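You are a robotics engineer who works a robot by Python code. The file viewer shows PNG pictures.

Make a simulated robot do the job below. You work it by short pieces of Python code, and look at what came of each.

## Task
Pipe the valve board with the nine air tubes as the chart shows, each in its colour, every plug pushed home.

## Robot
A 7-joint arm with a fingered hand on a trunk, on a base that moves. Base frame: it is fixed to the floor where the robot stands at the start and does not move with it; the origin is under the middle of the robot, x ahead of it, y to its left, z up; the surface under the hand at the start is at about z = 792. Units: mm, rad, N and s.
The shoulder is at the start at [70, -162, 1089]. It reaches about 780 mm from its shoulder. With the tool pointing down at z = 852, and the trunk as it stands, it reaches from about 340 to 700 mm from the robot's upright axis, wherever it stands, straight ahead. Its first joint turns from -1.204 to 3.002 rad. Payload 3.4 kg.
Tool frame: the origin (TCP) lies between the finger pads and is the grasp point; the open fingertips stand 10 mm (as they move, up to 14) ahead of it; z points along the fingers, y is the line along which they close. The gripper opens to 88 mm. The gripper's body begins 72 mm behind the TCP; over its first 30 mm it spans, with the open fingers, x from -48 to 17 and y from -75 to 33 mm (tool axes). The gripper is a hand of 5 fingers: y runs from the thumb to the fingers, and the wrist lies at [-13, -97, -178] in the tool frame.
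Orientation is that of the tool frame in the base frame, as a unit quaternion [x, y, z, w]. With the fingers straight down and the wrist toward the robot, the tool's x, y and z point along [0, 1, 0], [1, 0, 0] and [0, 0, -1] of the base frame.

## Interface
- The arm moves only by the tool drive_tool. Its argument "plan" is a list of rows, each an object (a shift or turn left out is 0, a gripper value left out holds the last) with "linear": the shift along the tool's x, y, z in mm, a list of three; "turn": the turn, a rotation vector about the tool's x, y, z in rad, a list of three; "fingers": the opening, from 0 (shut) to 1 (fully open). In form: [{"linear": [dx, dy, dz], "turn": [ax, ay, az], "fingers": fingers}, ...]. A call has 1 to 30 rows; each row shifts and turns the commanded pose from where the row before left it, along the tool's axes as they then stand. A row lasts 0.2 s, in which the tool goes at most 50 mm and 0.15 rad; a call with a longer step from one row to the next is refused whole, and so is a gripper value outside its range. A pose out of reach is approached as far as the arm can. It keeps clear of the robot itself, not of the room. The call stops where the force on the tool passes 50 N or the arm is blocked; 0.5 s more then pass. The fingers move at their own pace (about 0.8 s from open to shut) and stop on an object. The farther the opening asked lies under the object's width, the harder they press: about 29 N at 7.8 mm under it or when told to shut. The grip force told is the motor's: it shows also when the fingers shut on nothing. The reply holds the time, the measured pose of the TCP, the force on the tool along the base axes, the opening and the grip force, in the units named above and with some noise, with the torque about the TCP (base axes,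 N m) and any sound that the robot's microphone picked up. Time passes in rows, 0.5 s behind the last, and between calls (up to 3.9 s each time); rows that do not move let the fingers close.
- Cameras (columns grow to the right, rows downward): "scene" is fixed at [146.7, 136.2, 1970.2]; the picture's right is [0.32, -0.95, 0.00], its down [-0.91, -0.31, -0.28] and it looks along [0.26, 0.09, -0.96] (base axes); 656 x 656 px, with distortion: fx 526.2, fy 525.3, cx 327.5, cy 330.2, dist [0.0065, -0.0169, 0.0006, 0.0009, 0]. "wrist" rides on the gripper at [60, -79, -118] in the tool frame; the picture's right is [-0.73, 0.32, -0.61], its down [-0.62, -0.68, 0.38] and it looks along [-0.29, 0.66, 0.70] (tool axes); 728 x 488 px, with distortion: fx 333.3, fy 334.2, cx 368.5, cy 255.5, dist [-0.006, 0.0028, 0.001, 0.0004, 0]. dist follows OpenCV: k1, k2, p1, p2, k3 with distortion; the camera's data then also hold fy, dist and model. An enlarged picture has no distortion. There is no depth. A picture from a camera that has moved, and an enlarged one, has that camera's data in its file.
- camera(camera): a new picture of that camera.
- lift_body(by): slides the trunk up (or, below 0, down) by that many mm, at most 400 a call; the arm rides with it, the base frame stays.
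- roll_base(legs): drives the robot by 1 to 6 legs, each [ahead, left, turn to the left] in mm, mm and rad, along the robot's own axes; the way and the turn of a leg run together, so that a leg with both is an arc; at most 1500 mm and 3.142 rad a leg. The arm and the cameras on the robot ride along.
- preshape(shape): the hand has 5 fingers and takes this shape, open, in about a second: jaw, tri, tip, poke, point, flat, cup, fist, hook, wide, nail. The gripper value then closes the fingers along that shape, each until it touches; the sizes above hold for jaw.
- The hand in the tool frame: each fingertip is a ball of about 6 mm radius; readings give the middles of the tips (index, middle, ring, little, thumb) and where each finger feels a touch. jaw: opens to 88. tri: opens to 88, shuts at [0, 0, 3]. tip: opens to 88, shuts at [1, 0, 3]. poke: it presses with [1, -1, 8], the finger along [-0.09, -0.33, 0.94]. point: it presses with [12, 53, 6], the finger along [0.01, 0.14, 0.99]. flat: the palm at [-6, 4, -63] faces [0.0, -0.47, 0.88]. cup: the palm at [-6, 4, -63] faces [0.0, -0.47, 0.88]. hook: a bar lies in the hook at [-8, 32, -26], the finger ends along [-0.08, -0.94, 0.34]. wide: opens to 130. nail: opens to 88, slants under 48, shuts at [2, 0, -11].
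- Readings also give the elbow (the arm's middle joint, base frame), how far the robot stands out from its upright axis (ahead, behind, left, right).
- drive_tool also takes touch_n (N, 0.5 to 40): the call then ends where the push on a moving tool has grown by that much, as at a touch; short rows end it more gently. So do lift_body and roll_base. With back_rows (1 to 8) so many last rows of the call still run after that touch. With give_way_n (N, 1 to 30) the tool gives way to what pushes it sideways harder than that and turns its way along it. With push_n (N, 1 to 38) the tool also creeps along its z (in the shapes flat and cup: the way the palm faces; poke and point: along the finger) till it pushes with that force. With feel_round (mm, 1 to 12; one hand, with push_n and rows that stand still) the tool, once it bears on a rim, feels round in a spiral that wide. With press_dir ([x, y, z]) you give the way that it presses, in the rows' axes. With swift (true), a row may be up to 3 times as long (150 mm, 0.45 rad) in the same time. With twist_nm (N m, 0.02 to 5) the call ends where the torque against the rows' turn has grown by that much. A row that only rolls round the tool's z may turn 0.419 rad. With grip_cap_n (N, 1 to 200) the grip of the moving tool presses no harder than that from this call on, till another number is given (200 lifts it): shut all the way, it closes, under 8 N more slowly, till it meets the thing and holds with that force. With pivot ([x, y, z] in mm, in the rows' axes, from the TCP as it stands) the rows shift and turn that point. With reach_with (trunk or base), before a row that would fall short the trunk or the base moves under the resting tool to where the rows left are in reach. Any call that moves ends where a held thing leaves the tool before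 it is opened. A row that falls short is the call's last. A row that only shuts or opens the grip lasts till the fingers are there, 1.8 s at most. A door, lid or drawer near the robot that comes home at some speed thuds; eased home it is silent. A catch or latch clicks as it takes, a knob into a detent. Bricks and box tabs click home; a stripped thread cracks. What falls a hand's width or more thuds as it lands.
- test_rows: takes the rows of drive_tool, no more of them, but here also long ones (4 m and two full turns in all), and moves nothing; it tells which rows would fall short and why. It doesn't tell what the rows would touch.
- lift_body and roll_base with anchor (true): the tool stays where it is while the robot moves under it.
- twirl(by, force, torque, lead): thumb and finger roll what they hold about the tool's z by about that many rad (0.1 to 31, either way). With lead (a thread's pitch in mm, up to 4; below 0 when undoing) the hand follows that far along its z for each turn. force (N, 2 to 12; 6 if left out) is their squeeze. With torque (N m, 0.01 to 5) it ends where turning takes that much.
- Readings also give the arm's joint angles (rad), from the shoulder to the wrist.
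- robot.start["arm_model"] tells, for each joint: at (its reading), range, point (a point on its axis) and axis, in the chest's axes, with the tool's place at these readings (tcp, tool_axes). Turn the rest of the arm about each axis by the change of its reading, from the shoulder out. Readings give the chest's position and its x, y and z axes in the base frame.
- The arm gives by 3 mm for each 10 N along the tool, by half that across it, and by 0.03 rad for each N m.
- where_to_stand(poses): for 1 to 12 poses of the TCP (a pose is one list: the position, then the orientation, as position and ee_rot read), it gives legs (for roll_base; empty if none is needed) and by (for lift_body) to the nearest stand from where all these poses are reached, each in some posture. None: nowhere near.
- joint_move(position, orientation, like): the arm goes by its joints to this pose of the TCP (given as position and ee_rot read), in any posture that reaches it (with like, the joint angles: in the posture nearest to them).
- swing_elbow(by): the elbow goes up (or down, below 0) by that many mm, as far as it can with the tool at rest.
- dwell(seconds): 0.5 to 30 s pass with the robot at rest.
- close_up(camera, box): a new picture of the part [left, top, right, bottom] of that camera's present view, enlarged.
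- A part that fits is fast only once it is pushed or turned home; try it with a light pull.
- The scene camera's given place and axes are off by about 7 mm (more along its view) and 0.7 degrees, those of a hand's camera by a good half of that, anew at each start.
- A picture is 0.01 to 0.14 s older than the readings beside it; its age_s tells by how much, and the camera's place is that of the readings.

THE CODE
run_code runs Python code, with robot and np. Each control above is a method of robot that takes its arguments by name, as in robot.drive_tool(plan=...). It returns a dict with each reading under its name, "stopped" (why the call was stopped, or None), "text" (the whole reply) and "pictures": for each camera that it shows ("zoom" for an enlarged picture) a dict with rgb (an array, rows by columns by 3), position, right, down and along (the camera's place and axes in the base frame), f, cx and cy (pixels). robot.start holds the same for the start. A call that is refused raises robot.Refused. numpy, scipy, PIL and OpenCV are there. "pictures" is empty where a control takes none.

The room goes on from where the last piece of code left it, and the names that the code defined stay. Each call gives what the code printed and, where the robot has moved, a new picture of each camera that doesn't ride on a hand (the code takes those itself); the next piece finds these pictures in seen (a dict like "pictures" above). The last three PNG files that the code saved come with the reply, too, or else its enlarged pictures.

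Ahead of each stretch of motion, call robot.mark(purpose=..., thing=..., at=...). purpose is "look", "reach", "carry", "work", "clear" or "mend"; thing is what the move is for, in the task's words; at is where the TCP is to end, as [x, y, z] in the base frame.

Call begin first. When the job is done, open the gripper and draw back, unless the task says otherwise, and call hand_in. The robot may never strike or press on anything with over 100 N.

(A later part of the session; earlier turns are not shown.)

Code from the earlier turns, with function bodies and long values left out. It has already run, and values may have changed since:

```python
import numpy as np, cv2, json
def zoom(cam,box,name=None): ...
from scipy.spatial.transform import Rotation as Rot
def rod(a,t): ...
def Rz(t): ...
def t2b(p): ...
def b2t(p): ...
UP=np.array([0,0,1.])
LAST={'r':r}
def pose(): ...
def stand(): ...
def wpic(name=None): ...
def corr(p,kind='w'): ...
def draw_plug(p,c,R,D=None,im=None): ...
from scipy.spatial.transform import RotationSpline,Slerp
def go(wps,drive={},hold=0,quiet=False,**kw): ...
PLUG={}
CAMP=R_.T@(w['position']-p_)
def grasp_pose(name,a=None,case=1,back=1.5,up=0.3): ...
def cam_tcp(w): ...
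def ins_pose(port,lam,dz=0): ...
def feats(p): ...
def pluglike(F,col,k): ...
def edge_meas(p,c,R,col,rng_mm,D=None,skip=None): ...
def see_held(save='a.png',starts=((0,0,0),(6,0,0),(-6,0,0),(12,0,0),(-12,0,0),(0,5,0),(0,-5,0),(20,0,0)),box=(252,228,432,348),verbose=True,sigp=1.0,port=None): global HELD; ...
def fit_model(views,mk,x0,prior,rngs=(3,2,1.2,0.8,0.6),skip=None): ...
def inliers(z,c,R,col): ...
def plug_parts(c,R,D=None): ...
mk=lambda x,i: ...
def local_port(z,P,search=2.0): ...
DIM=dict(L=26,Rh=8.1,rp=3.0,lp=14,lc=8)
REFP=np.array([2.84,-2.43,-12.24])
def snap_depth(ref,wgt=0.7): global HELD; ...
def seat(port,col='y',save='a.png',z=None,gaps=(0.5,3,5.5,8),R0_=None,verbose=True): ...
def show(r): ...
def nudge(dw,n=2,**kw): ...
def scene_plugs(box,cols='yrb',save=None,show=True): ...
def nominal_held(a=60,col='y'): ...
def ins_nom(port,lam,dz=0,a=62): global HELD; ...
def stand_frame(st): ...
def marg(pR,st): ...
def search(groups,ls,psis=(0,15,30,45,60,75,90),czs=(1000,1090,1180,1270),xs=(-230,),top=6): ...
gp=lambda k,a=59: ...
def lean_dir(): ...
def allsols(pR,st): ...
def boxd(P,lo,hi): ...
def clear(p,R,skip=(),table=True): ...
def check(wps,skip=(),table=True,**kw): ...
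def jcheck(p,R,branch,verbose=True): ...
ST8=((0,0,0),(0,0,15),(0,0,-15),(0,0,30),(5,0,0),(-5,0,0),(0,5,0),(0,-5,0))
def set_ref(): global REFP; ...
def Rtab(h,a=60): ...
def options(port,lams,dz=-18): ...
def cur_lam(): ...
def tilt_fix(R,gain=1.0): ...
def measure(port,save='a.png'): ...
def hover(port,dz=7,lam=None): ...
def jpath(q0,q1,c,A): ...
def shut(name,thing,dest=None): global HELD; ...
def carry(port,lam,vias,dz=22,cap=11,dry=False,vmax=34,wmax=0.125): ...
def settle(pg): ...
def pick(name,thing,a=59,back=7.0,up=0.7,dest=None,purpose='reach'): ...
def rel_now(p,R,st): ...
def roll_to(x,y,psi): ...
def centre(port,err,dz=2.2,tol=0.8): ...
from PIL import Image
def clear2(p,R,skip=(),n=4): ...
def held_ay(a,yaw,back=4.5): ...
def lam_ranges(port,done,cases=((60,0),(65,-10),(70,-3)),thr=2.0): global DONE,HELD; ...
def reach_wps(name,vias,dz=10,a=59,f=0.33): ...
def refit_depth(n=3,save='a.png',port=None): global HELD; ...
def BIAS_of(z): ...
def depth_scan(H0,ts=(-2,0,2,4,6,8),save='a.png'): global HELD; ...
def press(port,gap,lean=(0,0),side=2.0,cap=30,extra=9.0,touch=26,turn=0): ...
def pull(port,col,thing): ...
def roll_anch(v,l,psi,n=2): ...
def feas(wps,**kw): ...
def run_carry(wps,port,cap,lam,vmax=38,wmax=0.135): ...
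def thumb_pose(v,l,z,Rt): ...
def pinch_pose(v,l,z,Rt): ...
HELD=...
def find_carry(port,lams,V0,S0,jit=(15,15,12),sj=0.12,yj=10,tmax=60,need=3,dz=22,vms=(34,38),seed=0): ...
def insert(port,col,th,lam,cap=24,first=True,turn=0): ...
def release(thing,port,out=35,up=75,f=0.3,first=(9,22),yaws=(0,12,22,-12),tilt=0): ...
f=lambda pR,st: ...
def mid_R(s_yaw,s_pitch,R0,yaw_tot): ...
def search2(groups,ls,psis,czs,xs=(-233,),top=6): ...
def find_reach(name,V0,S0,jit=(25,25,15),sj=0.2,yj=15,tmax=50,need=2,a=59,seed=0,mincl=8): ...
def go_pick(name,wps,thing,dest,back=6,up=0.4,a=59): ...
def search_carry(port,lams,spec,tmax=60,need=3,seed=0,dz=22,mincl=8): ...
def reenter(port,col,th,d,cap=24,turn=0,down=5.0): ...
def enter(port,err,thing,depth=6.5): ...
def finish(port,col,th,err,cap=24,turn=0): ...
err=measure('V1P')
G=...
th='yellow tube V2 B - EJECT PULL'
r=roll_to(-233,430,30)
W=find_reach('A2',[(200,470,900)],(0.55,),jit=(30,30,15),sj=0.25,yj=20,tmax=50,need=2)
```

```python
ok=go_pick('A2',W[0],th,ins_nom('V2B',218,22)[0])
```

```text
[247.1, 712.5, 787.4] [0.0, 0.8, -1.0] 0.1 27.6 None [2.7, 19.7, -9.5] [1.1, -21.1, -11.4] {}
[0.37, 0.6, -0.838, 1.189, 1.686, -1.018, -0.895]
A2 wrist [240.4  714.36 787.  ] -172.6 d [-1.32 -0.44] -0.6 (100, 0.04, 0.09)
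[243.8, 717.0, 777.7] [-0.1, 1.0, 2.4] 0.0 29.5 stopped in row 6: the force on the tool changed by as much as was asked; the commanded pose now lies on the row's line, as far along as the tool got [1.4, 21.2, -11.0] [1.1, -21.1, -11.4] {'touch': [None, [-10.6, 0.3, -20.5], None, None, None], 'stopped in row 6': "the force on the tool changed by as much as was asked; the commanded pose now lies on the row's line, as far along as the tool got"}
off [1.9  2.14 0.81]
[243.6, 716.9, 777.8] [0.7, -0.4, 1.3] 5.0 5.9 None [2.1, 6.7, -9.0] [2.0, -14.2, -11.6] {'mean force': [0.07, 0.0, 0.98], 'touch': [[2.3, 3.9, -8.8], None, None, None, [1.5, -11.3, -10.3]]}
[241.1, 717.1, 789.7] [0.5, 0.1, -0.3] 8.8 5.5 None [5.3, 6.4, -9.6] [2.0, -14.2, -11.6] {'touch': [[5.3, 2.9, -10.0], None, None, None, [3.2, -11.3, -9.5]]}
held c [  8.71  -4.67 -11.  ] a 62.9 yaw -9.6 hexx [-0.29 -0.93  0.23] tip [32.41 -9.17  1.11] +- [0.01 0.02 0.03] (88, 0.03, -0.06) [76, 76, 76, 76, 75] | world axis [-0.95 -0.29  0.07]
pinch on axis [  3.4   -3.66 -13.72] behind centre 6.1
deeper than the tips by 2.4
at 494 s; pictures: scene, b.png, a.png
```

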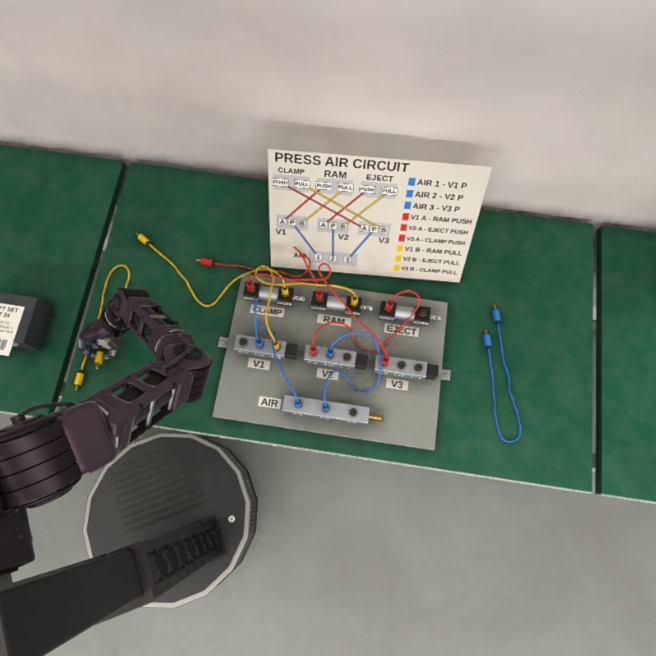

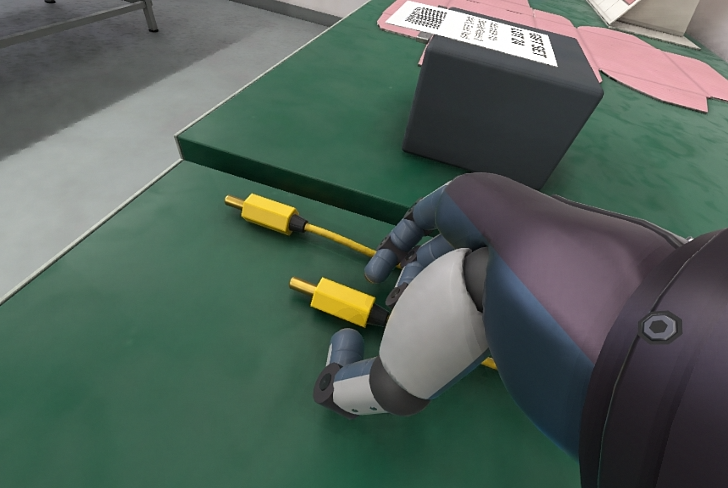

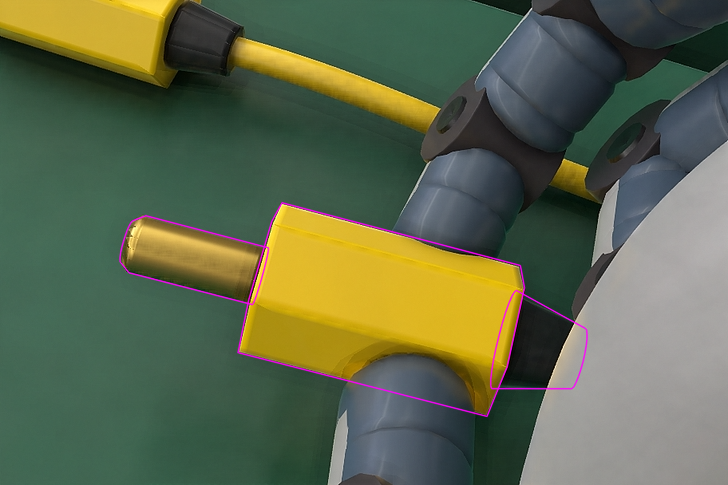

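```python
ST_R=(-233,-100,30,1303)
for a,yw in ((63,-9.6),(69,-10),(73,-12)):
    H=HELD;HELD=held_ay(a,yw,6)
    for lam in (212,217,222): print(a,yw,lam,b2t(ins_pose('V2B',lam,-16)[0]+ins_pose('V2B',lam,-16)[1]@CAMP).round(),clear2(*ins_pose('V2B',lam,-16),skip=('V2B',),n=3))
    HELD=H
p,R=pose();p1,R1=ins_pose('V2B',217,22);PF=p1+UP*112+(t2b((-35,0,0))-t2b((0,0,0)));PR,RR=rel_now(PF,R1,ST_R);print(b2t(PR),f((PR,RR),stand()))
sl=Slerp([0,1],Rot.from_matrix([R,RR]))
for via,s_ in (((130,500,880),0.3),((150,500,880),0.15),((130,480,900),0.5)):
    check([(p+UP*30,sl(0.03).as_matrix()),(t2b(via),sl(s_).as_matrix()),(PR,RR)],vmax=36)
```

```text
63 -9.6 212 [ 140. -165.  840.] [(2.8, 'V2P', 'iDIP'), (18.6, 'V2', 'ttip'), (18.6, 'V3A', 'tMCP')]
63 -9.6 217 [ 151. -171.  840.] [(5.3, 'V2P', 'iDIP'), (16.6, 'V3A', 'tMCP'), (18.6, 'V2', 'ttip')]
63 -9.6 222 [ 162. -176.  840.] [(7.9, 'V2P', 'iDIP'), (13.9, 'V3A', 'palm2'), (18.6, 'V2', 'ttip')]
69 -10 212 [ 142. -164.  827.] [(3.3, 'V2P', 'iDIP'), (15.9, 'board', 'cam'), (17.8, 'V2', 'tIP')]
69 -10 217 [ 153. -170.  827.] [(5.8, 'V2P', 'iDIP'), (15.9, 'board', 'cam'), (16.3, 'V3A', 'palm2')]
69 -10 222 [ 164. -175.  827.] [(8.4, 'V2P', 'iDIP'), (10.6, 'V3A', 'palm2'), (14.9, 'V3', 'cam')]
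73 -12 212 [ 142. -161.  816.] [(3.4, 'V2P', 'iDIP'), (5.0, 'board', 'cam'), (16.2, 'V2', 'tIP')]
73 -12 217 [ 153. -167.  816.] [(5.0, 'board', 'cam'), (5.9, 'V2P', 'iDIP'), (14.7, 'V3A', 'palm2')]
73 -12 222 [ 164. -172.  816.] [(5.0, 'board', 'cam'), (8.4, 'V3A', 'palm2'), (8.5, 'V2P', 'iDIP')]
[ 188.06  496.83 1002.6 ] [('norm', 0.3, [1.2, 1.3, -2.2, 2.2, 1.7, 0.6, -1.9]), ('flip-', 0.3, [1.2, 1.3, -2.2, 2.2, -1.4, -0.6, 1.3]), ('flip+', 0.3, [-0.3, 1.1, -0.4, 2.2, 1.1, -0.1, -1.5])]
15 rows | every row is in reach | clear (25.5, 'table', 'ttip') row 0 | track {'q': [-0.27, 1.06, -0.39, 2.21, 1.12, -0.09, -1.51], 'margin': 0.29, 'end': 0.3, 'step': 0.19, 'cost': 1.42, 'elbow': 1065.12}
16 rows | every row is in reach | clear (25.0, 'table', 'ttip') row 0 | track {'q': [-0.27, 1.06, -0.39, 2.21, 1.12, -0.09, -1.51], 'margin': 0.3, 'end': 0.3, 'step': 0.18, 'cost': 1.24, 'elbow': 1064.45}
15 rows | every row is in reach | clear (25.5, 'table', 'ttip') row 0 | track {'q': [-0.27, 1.06, -0.39, 2.21, 1.12, -0.09, -1.51], 'margin': 0.29, 'end': 0.3, 'step': 0.18, 'cost': 1.4, 'elbow': 1065.16}
at 494 s; pictures: scene
```

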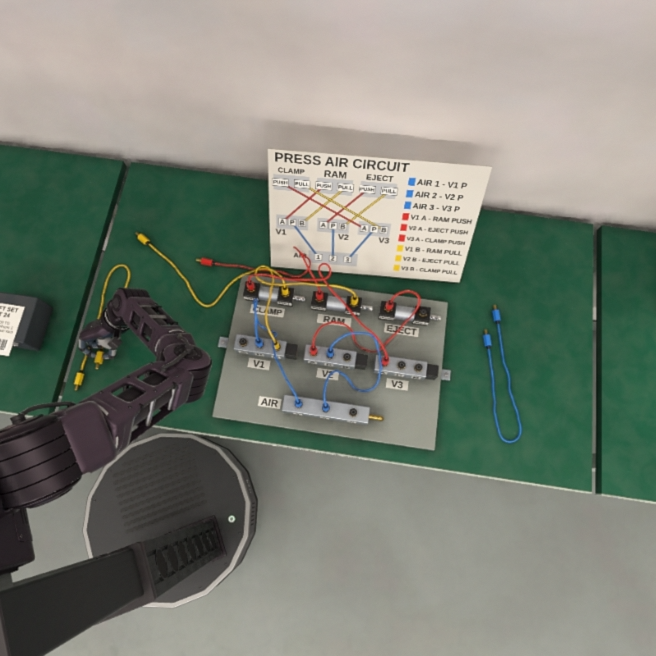

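```python
robot.mark(purpose='carry',thing=th,at=p1.tolist())
r=go([(p+UP*30,sl(0.03).as_matrix()),(t2b((140,500,880)),sl(0.25).as_matrix()),(PR,RR)],vmax=36,drive=dict(grip_cap_n=11),quiet=True);show(r)
if not r['stopped']:
    r=roll_to(*ST_R[:3]);print(b2t(pose()[0]),r['joint angles'])
    z=see_held('a.png',port='V2B',starts=ST8);set_ref();Image.fromarray(wpic()['rgb']).save('b.png');options('V2B',(213,219,225))
```

```text
[298.1, 701.5, 1003.8] [0.2, 0.2, 0.6] 10.6 5.0 None [4.0, 5.6, -8.6] [3.3, -14.4, -11.1] {'touch': [[4.0, 3.4, -9.9], None, None, None, [3.0, -10.9, -9.5]]}
[384.0, 180.7, 1003.6] [-0.1, 0.6, 0.2] 11.3 5.0 None [4.0, 5.6, -8.6] [3.3, -14.4, -11.1] {'touch': [[3.9, 3.3, -10.3], None, None, None, [2.6, -11.1, -9.9]]}
stand [-241.    -98.74   29.79 1303.5 ]
[ 180.73  -32.57 1003.6 ] [-0.244, 1.11, -0.447, 2.22, 0.536, -0.045, -0.906]
held c [  8.91  -3.98 -10.58] a 66.2 yaw -5.5 hexx [-0.2  -0.95  0.23] tip [33.49 -6.58  0.28] +- [0.18 0.38 0.58] (99, 0.01, -0.12) [91, 91, 91, 91, 91] | world axis [-0.09  0.02 -1.  ] tip-port [-44.06  -6.99 133.24]
pinch on axis [  3.12  -3.37 -13.14] behind centre 6.4
213 cam [ 149. -168.  837.] (2.6, 'V2P', 'iDIP') [('norm', 0.97), ('flip-', 0.84), ('flip+', 0.16)]
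219 cam [ 162. -174.  837.] (5.8, 'V2P', 'iDIP') [('norm', 0.99), ('flip-', 0.74), ('flip+', 0.13)]
225 cam [ 176. -179.  837.] (4.8, 'V3', 'cam') [('norm', 0.88), ('flip-', 0.64), ('flip+', 0.13)]
at 501 s; pictures: scene, a.png, b.png
```

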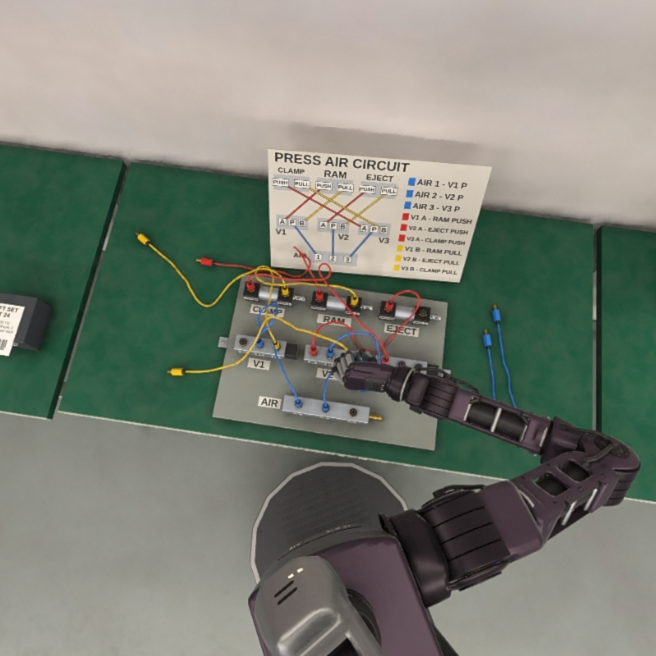

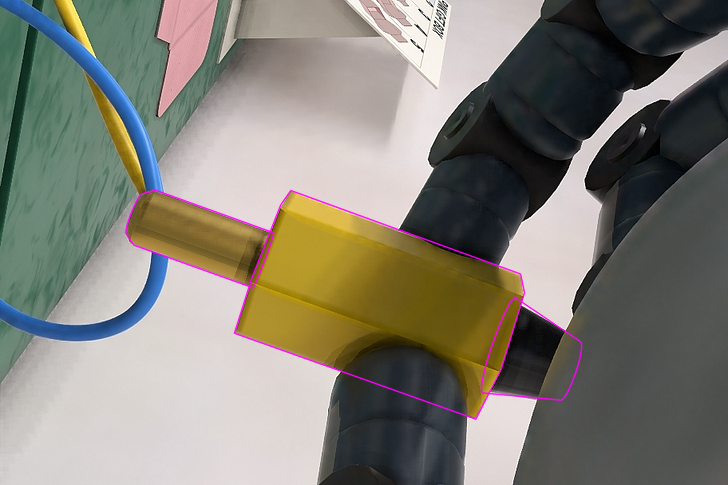

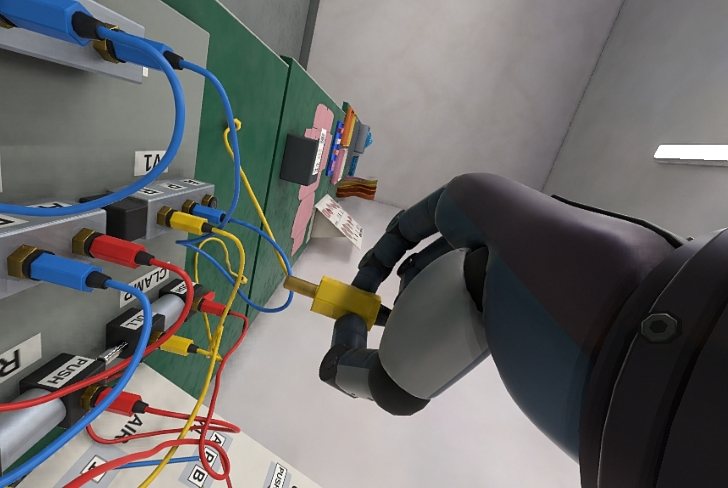

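```python
p1,R1=ins_pose('V2B',219,22)
ok=run_carry([(p1+UP*50,R1),(p1,R1)],'V2B',11,219,vmax=30)
```

```text
(19.3, 'V2P', 'iDIP') True 7
[423.4, 189.0, 893.2] [-0.3, -0.6, 0.2] 11.0 4.9 None [2.8, 5.5, -10.3] [3.5, -14.9, -10.7] {'touch': [[3.9, 3.1, -9.3], None, None, None, [3.3, -10.7, -10.3]]}
[0.164, 1.009, -0.979, 1.686, 0.363, 0.325, -0.866] elbow [  62.58 -394.26 1123.2 ]
held c [  9.19  -3.29 -10.32] a 66.0 yaw 1.4 hexx [-0.1  -0.95  0.29] tip [33.85 -2.64  0.66] +- [0.02 0.05 0.1 ] (90, 0.04, -0.07) [72, 72, 72, 72, 72] | world axis [-0.08  0.08 -0.99] tip-port [-2.8   3.71 22.56]
pinch on axis [  3.19  -3.45 -13.  ] behind centre 6.6
211 cam [ 152. -170.  847.] (3.2, 'V2P', 'iDIP') [('norm', 0.9), ('flip-', 0.9), ('flip+', 0.21)]
219 cam [ 170. -178.  847.] (7.5, 'V2P', 'iDIP') [('norm', 0.97), ('flip-', 0.78), ('flip+', 0.14)]
227 cam [ 189. -182.  847.] (2.4, 'V3', 'cam') [('norm', 0.93), ('flip-', 0.54), ('flip+', 0.15)]
at 503 s; pictures: scene, a.png, b.png
```

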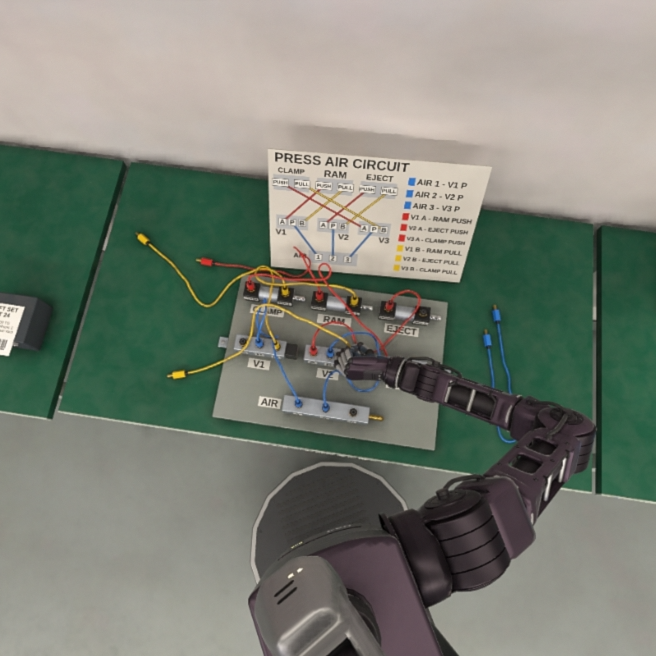

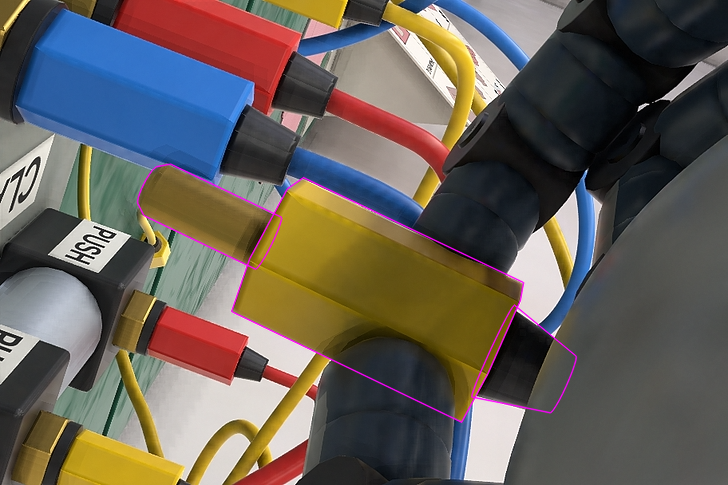

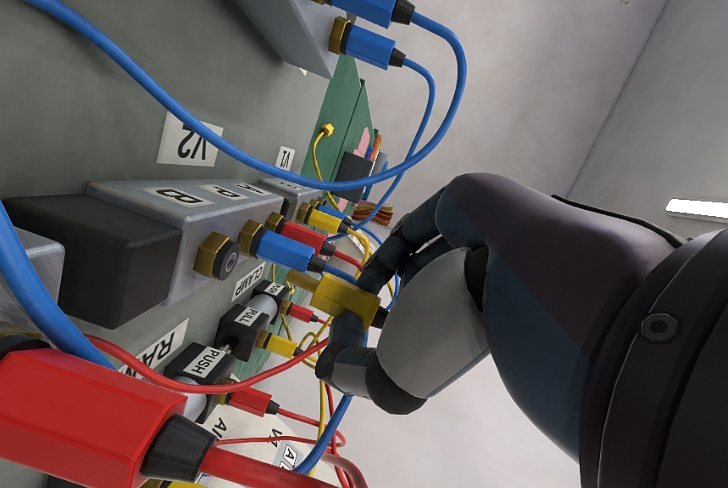

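```python
ok=insert('V2B','y',th,220);print(ok)
```

```text
held c [  8.76  -3.55 -10.65] a 64.1 yaw 0.8 hexx [-0.13 -0.95  0.29] tip [33.04 -3.18  1.15] +- [0.   0.02 0.03] (89, 0.04, -0.11) [73, 73, 73, 73, 73] | world axis [ 0.03  0.02 -1.  ] tip-port [2.73 1.14 4.61]
depth snap 0.4 ring [ 0.27  0.   -0.24] 7.2 tip error [2.49 1.36 4.85]
held c [  8.77  -3.63 -10.79] a 64.3 yaw 0.9 hexx [-0.12 -0.95  0.28] tip [33.1  -3.22  0.91] +- [0.01 0.03 0.05] (93, 0.03, -0.08) [76, 76, 76, 76, 76] | world axis [ 0.01  0.01 -1.  ] tip-port [ 0.85 -0.95  0.85]
depth snap 0.5 ring [ 1.15 -0.   -1.09] 6.8 tip error [-0.27 -0.64  1.94]
[423.6, 189.7, 864.4] [0.3, 0.0, 3.2] 11.2 4.8 None [2.8, 5.5, -10.3] [3.5, -14.0, -10.5] {'touch': [[2.6, 3.3, -9.7], None, None, None, [2.7, -12.5, -11.0]]}
depth about 4.4 drift [ 2.  -0.2]
gap 8.3 lean of top (deg) [0.07 0.7 ] shift [-0.1  -0.04] (62, 0.03, -0.07) [(55, 8.3), (54, 8.3), (54, 8.3), (50, 10.7)]
[424.3, 189.5, 849.9] [-0.5, 0.6, 18.1] 24.0 3.1 None [2.7, 5.9, -8.8] [0.8, -12.6, -12.3] {'touch': [[3.1, 3.9, -9.8], None, None, None, [1.9, -10.2, -10.2]], 'heard': 'snap'}
[423.1, 188.8, 855.8] [-2.3, 0.6, -6.8] 23.9 2.3 None [2.7, 5.9, -8.8] [3.9, -13.5, -12.4] {'touch': [[2.9, 3.4, -9.9], None, None, None, [4.0, -9.5, -11.1]]}
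gap -1.5 lean of top (deg) [ 1.62 -4.16] shift [ 0.71 -0.12] (40, 0.03, 0.02) [(34, -1.5), (33, -2.1), (32, -1.6), (23, 3.1)]
HOLDS
True
at 510 s; pictures: scene, b.png, a.png
```

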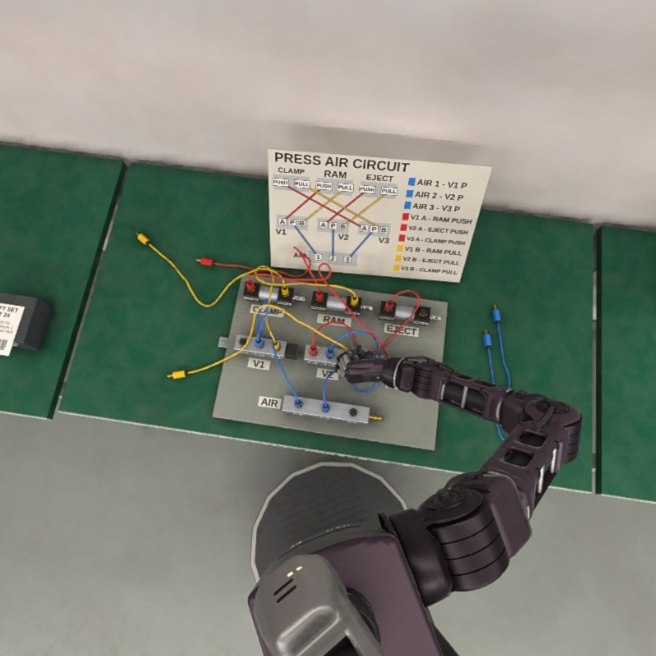

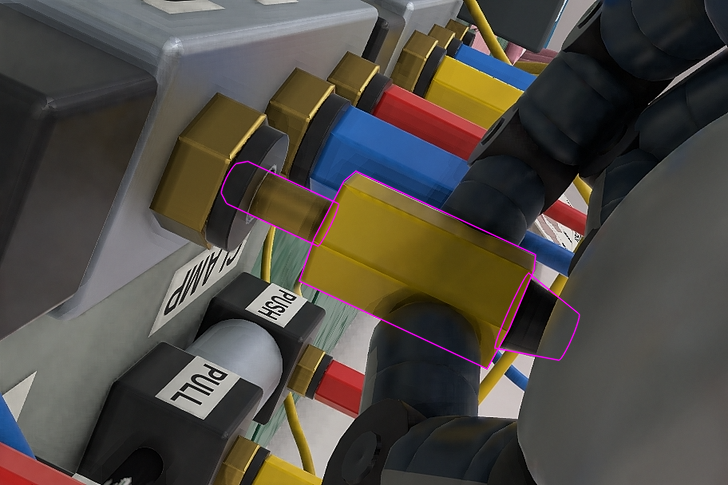

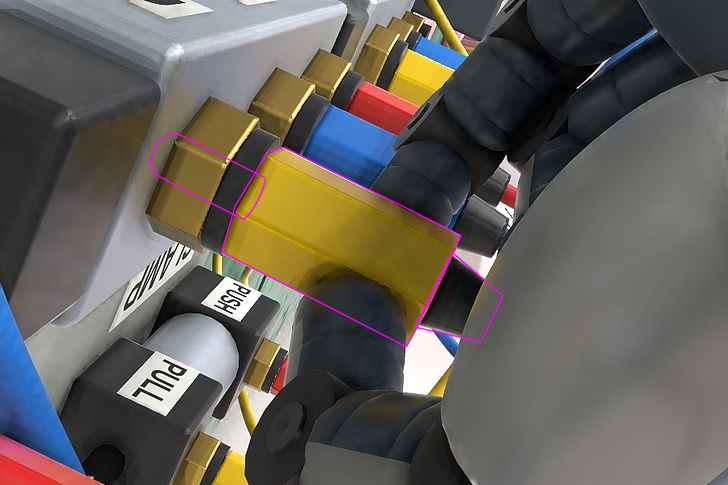

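```python
r=release(th,'V2B',first=(10,22),out=35,up=80,yaws=(8,0,18))
Image.fromarray(wpic()['rgb']).save('a.png')
S=scene_plugs([440,270,560,390],save='b.png')
print(r['joint angles']);print(f(gp('b1a'),stand()),f(gp('b1b'),stand()))
for lam in (215,240,265,290):print(lam,f(ins_nom('V3P',lam,-14,68),stand()))
```

```text
yaw 8 clear (12.5, 'V2P', 'iDIP') every row is in reach

time: 513.0 | position: [403.6, 160.4, 937.2] | force: [0.2, -0.6, 0.7] | torque: [0.03, 0.0, -0.01] | opening: 26.5 | grip_force: 0.0 | joint angles: [0.37, 1.246, -1.216, 1.878, 0.171, 0.337, -0.682] | stopped: None
    joints allow a turn about the tool's z of : [3.84, -0.349]
0 b table [ 381.52 -378.53] hdg 13 (107, 0.12, 0.46) 77
1 b table [ 316.62 -361.34] hdg 13 (110, 0.11, 0.46) 82
[0.37, 1.246, -1.216, 1.878, 0.171, 0.337, -0.682]
[('norm', 0.28, [0.0, 0.1, 0.8, 1.3, 2.6, 0.7, -1.5]), ('flip-', 0.6, [-0.0, 0.2, 0.5, 1.3, -0.5, -0.8, 1.8]), ('flip+', 0.29, [0.9, 1.0, -2.3, 1.3, 0.3, -1.0, -2.7])] [('norm', 0.36, [0.2, 0.2, 0.7, 1.0, 2.5, 0.6, -1.4]), ('flip-', 0.5, [0.1, 0.7, -0.3, 1.0, -0.1, -0.9, 2.5]), ('flip+', 0.29, [0.2, 0.8, -0.7, 1.0, 0.0, -0.9, 2.7])]
215 [('norm', 0.78, [-0.2, 1.0, -0.6, 1.5, 0.1, 0.6, -0.7]), ('flip-', 0.57, [0.6, 1.2, -1.8, 1.5, -2.2, -0.8, 1.8]), ('flip+', 0.21, [-0.4, 0.8, -0.2, 1.5, 2.6, -0.7, 2.8])]
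240 [('norm', 0.34, [0.3, 1.1, -1.3, 1.1, -0.0, 1.1, -0.7]), ('flip-', 0.26, [0.9, 1.0, -2.2, 1.1, -2.6, -1.2, 2.1]), ('flip+', 0.23, [-0.0, 0.9, -0.5, 1.1, 2.5, -1.2, 2.8])]
265 []
290 []
at 513 s; pictures: scene, a.png, b.png
```

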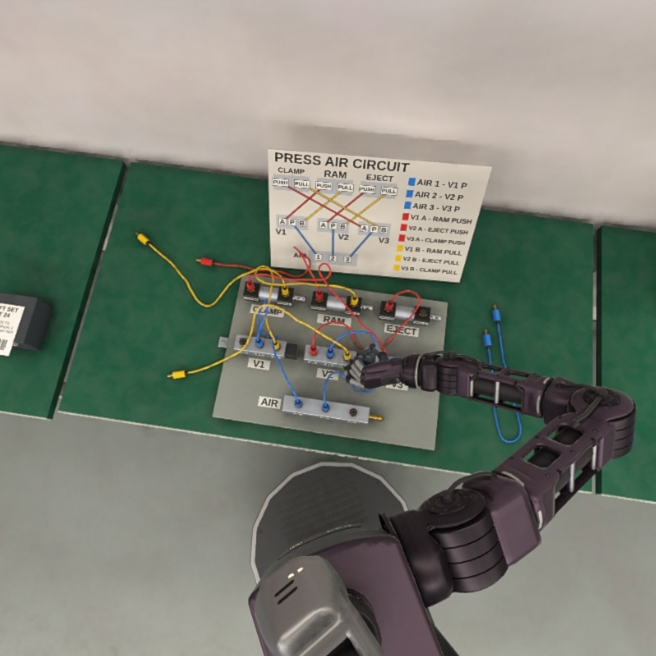

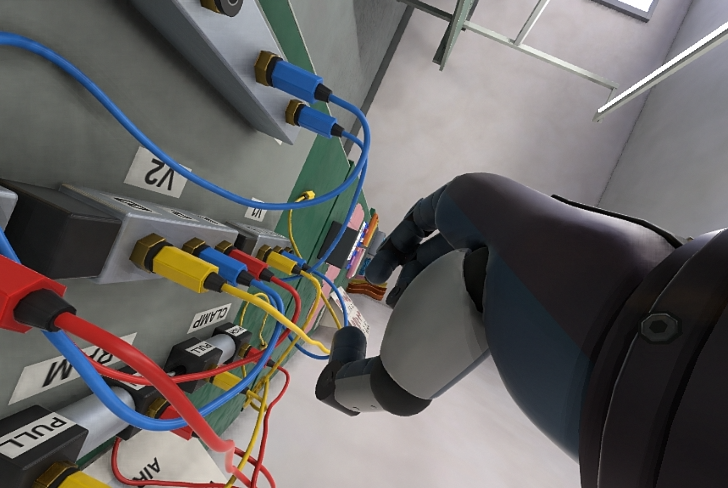

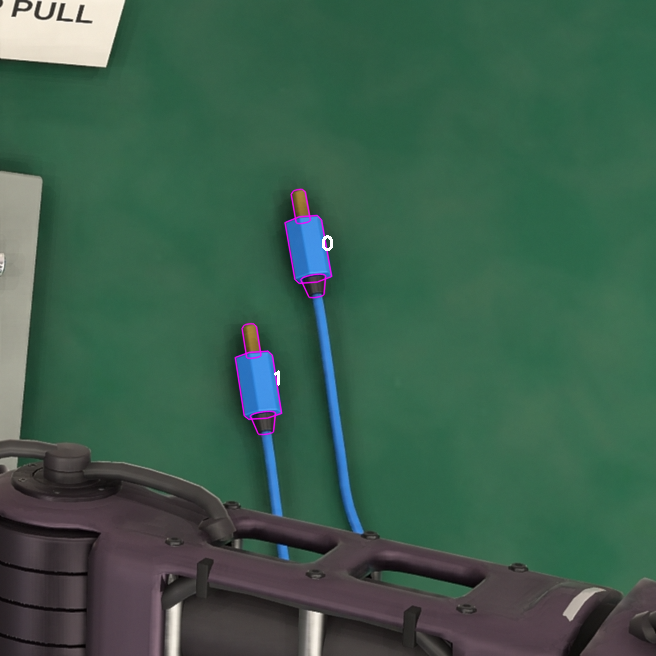

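```python
PLUG['b1b']=S[0];PLUG['b1a']=S[1];th='blue tube AIR 3 - V3 P'
p,R=pose();pg,Rp=grasp_pose('b1a',a=59,back=7,up=0.7);print(np.degrees(Rot.from_matrix(Rp@R.T).as_rotvec()),np.degrees(Rot.from_matrix(Rp@R.T).magnitude()))
W=find_reach('b1a',[(220,-200,975),(290,-330,920)],(0.35,0.8),jit=(35,30,15),sj=0.15,yj=15,tmax=60,need=2)
for w_ in W: check(w_)
```

```text
[-90.02 -76.49 101.03] 155.43860172405743
[[220.0, -200.0, 975.0], [290.0, -330.0, 920.0]] [0.35 0.8 ] [0. 0.] 23
{}
23 rows | every row is in reach | clear (10.6, 'table', 'ttip') row 22 | track {'q': [0.93, 1.02, -2.23, 1.36, -2.84, 0.99, 0.4], 'margin': 0.02, 'end': 0.02, 'step': 0.42, 'cost': 5.29, 'elbow': 1182.12}
at 513 s; pictures: scene
```

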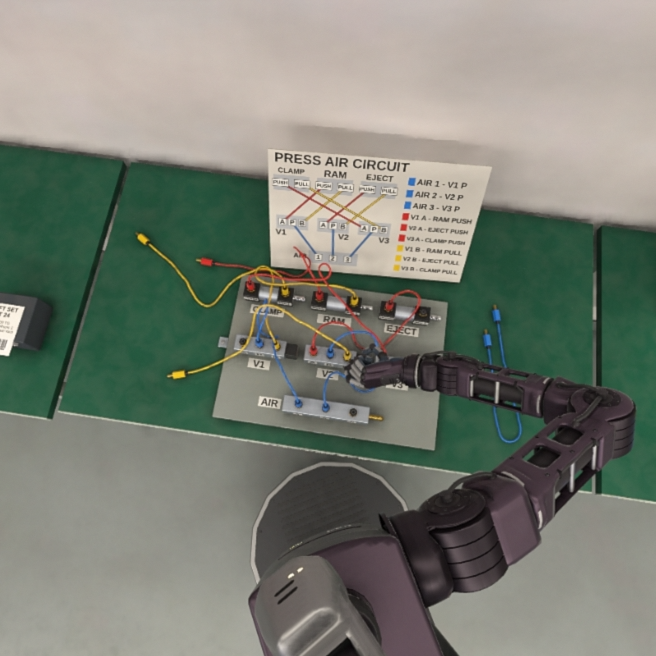

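```python
ok=go_pick('b1a',W[0],th,ins_nom('V3P',218,22)[0])
```

```text
[573.7, -118.3, 788.4] [-0.8, 0.1, 0.2] 0.1 28.1 None [2.7, 20.6, -10.0] [0.9, -20.7, -11.7] {}
[0.911, 1.042, -2.187, 1.372, -2.854, 1.004, 0.377]
b1a wrist [ 577.28 -119.39  787.  ] 23.2 d [ 1.85 -0.25] 0.4 (89, 0.04, 0.08)
[574.7, -120.4, 776.8] [-0.2, -0.4, 2.3] 0.0 28.4 None [2.7, 20.6, -10.0] [0.9, -20.7, -11.7] {'touch': [None, [-9.2, -0.2, -20.6], None, None, [-2.8, -23.2, -4.9]]}
off [-1.28 -0.13 -0.09]
[575.0, -120.3, 776.6] [1.3, -1.3, 0.9] 4.9 11.1 None [2.7, 10.1, -10.6] [1.9, -14.4, -12.5] {'mean force': [0.4, -1.02, 1.79], 'touch': [[3.5, 7.7, -11.9], None, None, None, [0.4, -9.3, -11.2]]}
[575.9, -121.7, 789.9] [0.3, -0.3, -0.3] 9.2 9.6 None [2.7, 9.1, -11.3] [0.8, -14.2, -11.2] {'touch': [[2.7, 5.0, -11.0], None, None, None, [0.6, -9.5, -9.9]]}
held c [  8.54  -2.43 -11.17] a 61.4 yaw 1.1 hexx [-0.1  -0.97  0.23] tip [32.23 -1.92  1.77] +- [0.04 0.04 0.11] (81, 0.03, -0.02) [66, 63, 63, 63, 56] | world axis [0.93 0.37 0.05]
pinch on axis [  3.75  -2.54 -13.78] behind centre 5.5
deeper than the tips by 2.6
at 523 s; pictures: scene, b.png, a.png
```

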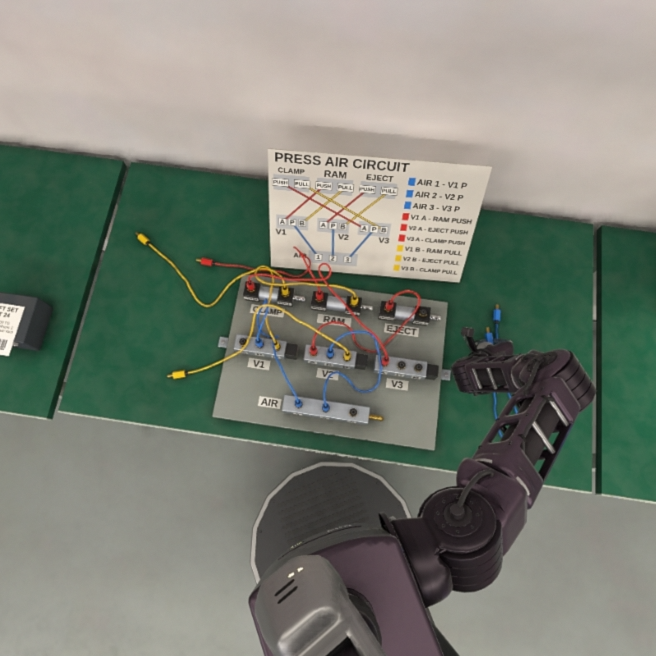

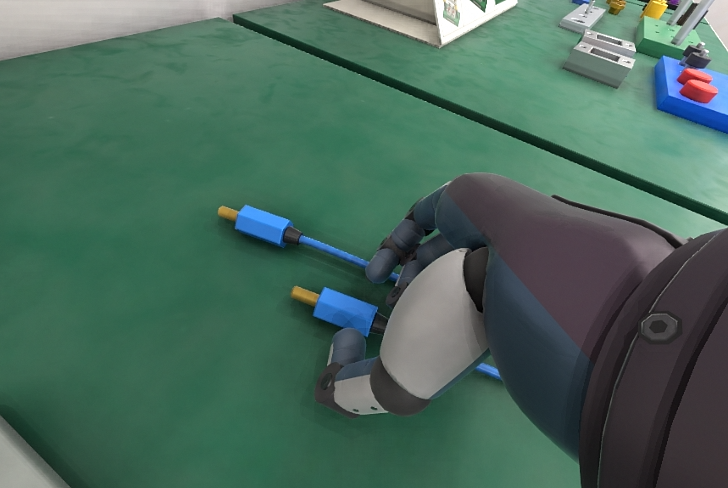

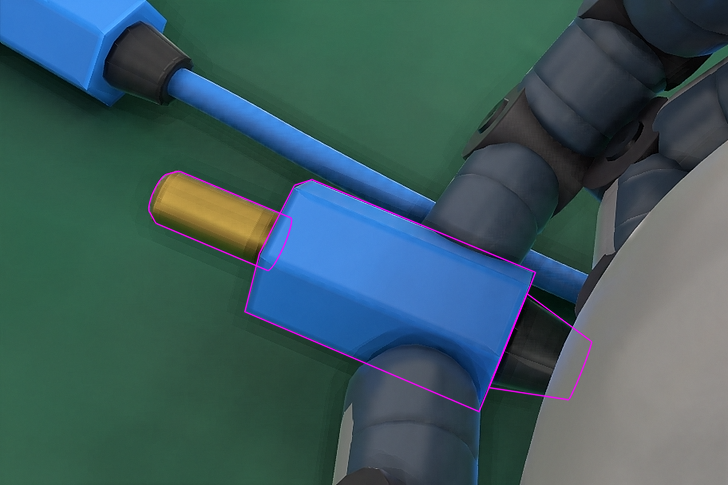

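```python
options('V3P',(212,220,230))
C=find_carry('V3P',(220,216,226),[(322,-355,870),(310,-300,970),(250,-190,960)],(0.06,0.45,0.88),tmax=60)
if C: ok=run_carry(C[0][1],'V3P',11,C[0][0])
```

```text
212 cam [ 156. -293.  855.] (2.9, 'V3A', 'iDIP') [('norm', 0.93), ('flip-', 0.69), ('flip+', 0.14)]
220 cam [ 175. -300.  855.] (7.0, 'V3A', 'iDIP') [('norm', 0.8), ('flip-', 0.51), ('flip+', 0.14)]
230 cam [ 199. -305.  855.] (11.1, 'V3A', 'itip') [('norm', 0.62), ('flip-', 0.35), ('flip+', 0.15)]
220 [[322.0, -355.0, 870.0], [310.0, -300.0, 970.0], [250.0, -190.0, 960.0]] [0.06 0.45 0.88] [ 0. -0.  0.] 24
{}
(16.5, 'V3A', 'iDIP') True 24
[444.5, 68.6, 890.1] [0.5, 0.2, -0.2] 10.9 8.1 None [4.2, 8.0, -10.8] [1.5, -12.9, -11.5] {'touch': [[4.3, 4.8, -11.1], None, None, None, [1.1, -8.7, -11.0]]}
[0.815, 1.318, -1.951, 1.656, 0.74, 0.663, -1.108] elbow [ 103.93 -421.53 1225.6 ]
held c [  8.38  -2.09 -10.07] a 69.3 yaw -10.3 hexx [-0.06 -0.94 -0.32] tip [33.23 -6.93 -0.7 ] +- [0.14 0.3  0.47] (102, 0.05, -0.12) [74, 70, 70, 69, 69] | world axis [ 0.07 -0.23 -0.97] tip-port [ 1.38 -5.32 22.37]
pinch on axis [  2.99  -1.04 -12.1 ] behind centre 5.9
212 cam [ 144. -287.  824.] (3.0, 'V3A', 'iDIP') [('norm', 0.68), ('flip-', 0.49), ('flip+', 0.16)]
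220 cam [ 162. -295.  824.] (5.6, 'V3B', 'tIP') [('norm', 0.54), ('flip-', 0.4), ('flip+', 0.14)]
228 cam [ 181. -301.  824.] (7.8, 'V3B', 'tIP') [('norm', 0.4), ('flip-', 0.29), ('flip+', 0.15)]
at 528 s; pictures: scene, a.png, b.png
```

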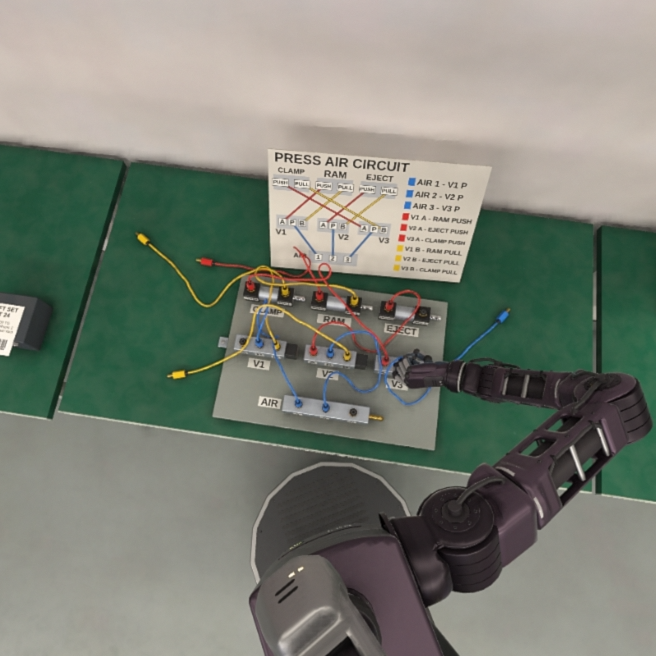

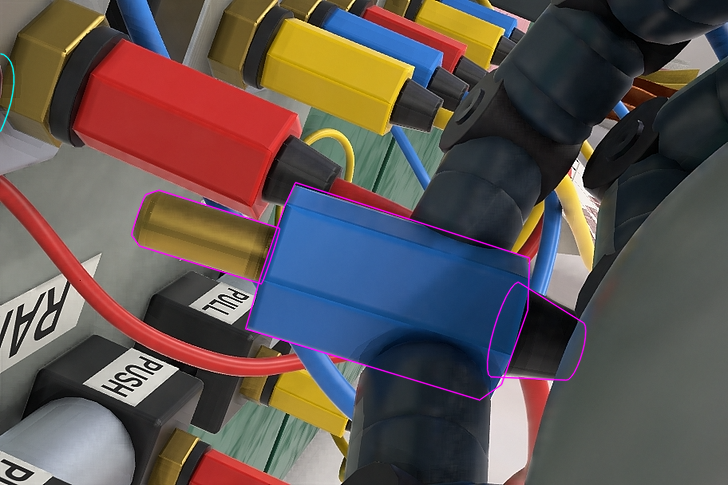

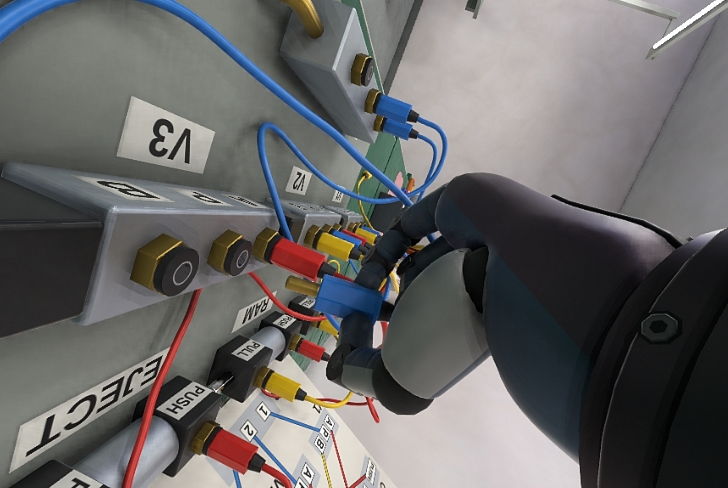

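```python
def candidates(box=(252,228,432,348),show_n=4,As=(60,66,72,78),Ys=(-12,-6,0,6),save=True):
    global HELD
    z0=zoom('wrist',list(box));p,R=cam_tcp(z0);z=corr(z0);col=HELD[2];res=[]
    tp=np.array(LAST['r']['fingertips']);mid=(tp[0]+tp[4])/2;skew=-np.degrees(np.arctan2(tp[0][0]-tp[4][0],tp[0][1]-tp[4][1]))
    back=(HELD[0]-REFP)@HELD[1][:,2];d0=HELD[1][:,2];v=HELD[0]-CAMP;v/=np.linalg.norm(v);c0=HELD[0].copy()
    ax=np.cross(d0,v);ax/=np.linalg.norm(ax)
    for tl in (-10,-5,0,5,10):
        for ro in (0,20,40):
            Rb=rod(ax,np.radians(tl))@HELD[1]@Rz(np.radians(ro));d=Rb[:,2];pin=c0-d*back;t=(mid[1]-pin[1])/v[1];cb=c0+v*t
            def mk(x,i): return p+R@(cb+x[:3]),R@Rot.from_rotvec(x[3:]).as_matrix()@Rb,DIM
            x,e=fit_model([(z,col,0)],mk,np.zeros(6),lambda x:np.r_[x[:3]/2,(x[:3]@v)/0.4,x[3:]/0.2],(1.2,0.9,0.6,0.5))
            c,Rf,_=mk(x,0);H=(R.T@(c-p),R.T@Rf,col);d=H[1][:,2]
            res.append((inliers(z,c,Rf,col),np.degrees(np.arctan2(d[0],d[2])),np.degrees(np.arcsin(d[1])),H,e[0],c,Rf))
    res.sort(key=lambda t:-t[0]);out=[]
    for r_ in res:
        if all(abs(r_[1]-o[1])>1.5 or abs(r_[2]-o[2])>2 for o in out):out.append(r_)
    print('finger skew %.1f'%skew,'mid',mid);ims=[]
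    for i,o in enumerate(out[:show_n]):
        print(i,round(o[0]),'a %.1f yaw %.1f'%o[1:3],o[4],'c',o[3][0],'tip',o[3][0]+o[3][1][:,2]*27);ims.append(draw_plug(z,o[5],o[6])[130:450,100:620])
    while len(ims)<4:ims.append(z['rgb'][130:450,100:620])
    if save:Image.fromarray(np.vstack([np.hstack(ims[:2]),np.hstack(ims[2:4])])).save('a.png')
    return out
out=candidates()
Image.fromarray(zoom('scene',[360,330,460,430])['rgb']).save('c.png')
```

```text
finger skew -7.4 mid [  2.85  -2.45 -11.15]
0 69 a 64.6 yaw -7.3 (97, 0.06, -0.12) c [  8.77  -3.12 -11.64] tip [32.97 -6.54 -0.17]
1 66 a 71.6 yaw -11.6 (97, 0.05, -0.19) c [  8.84  -3.35 -12.05] tip [33.93 -8.78 -3.69]
at 528 s; pictures: a.png, c.png
```

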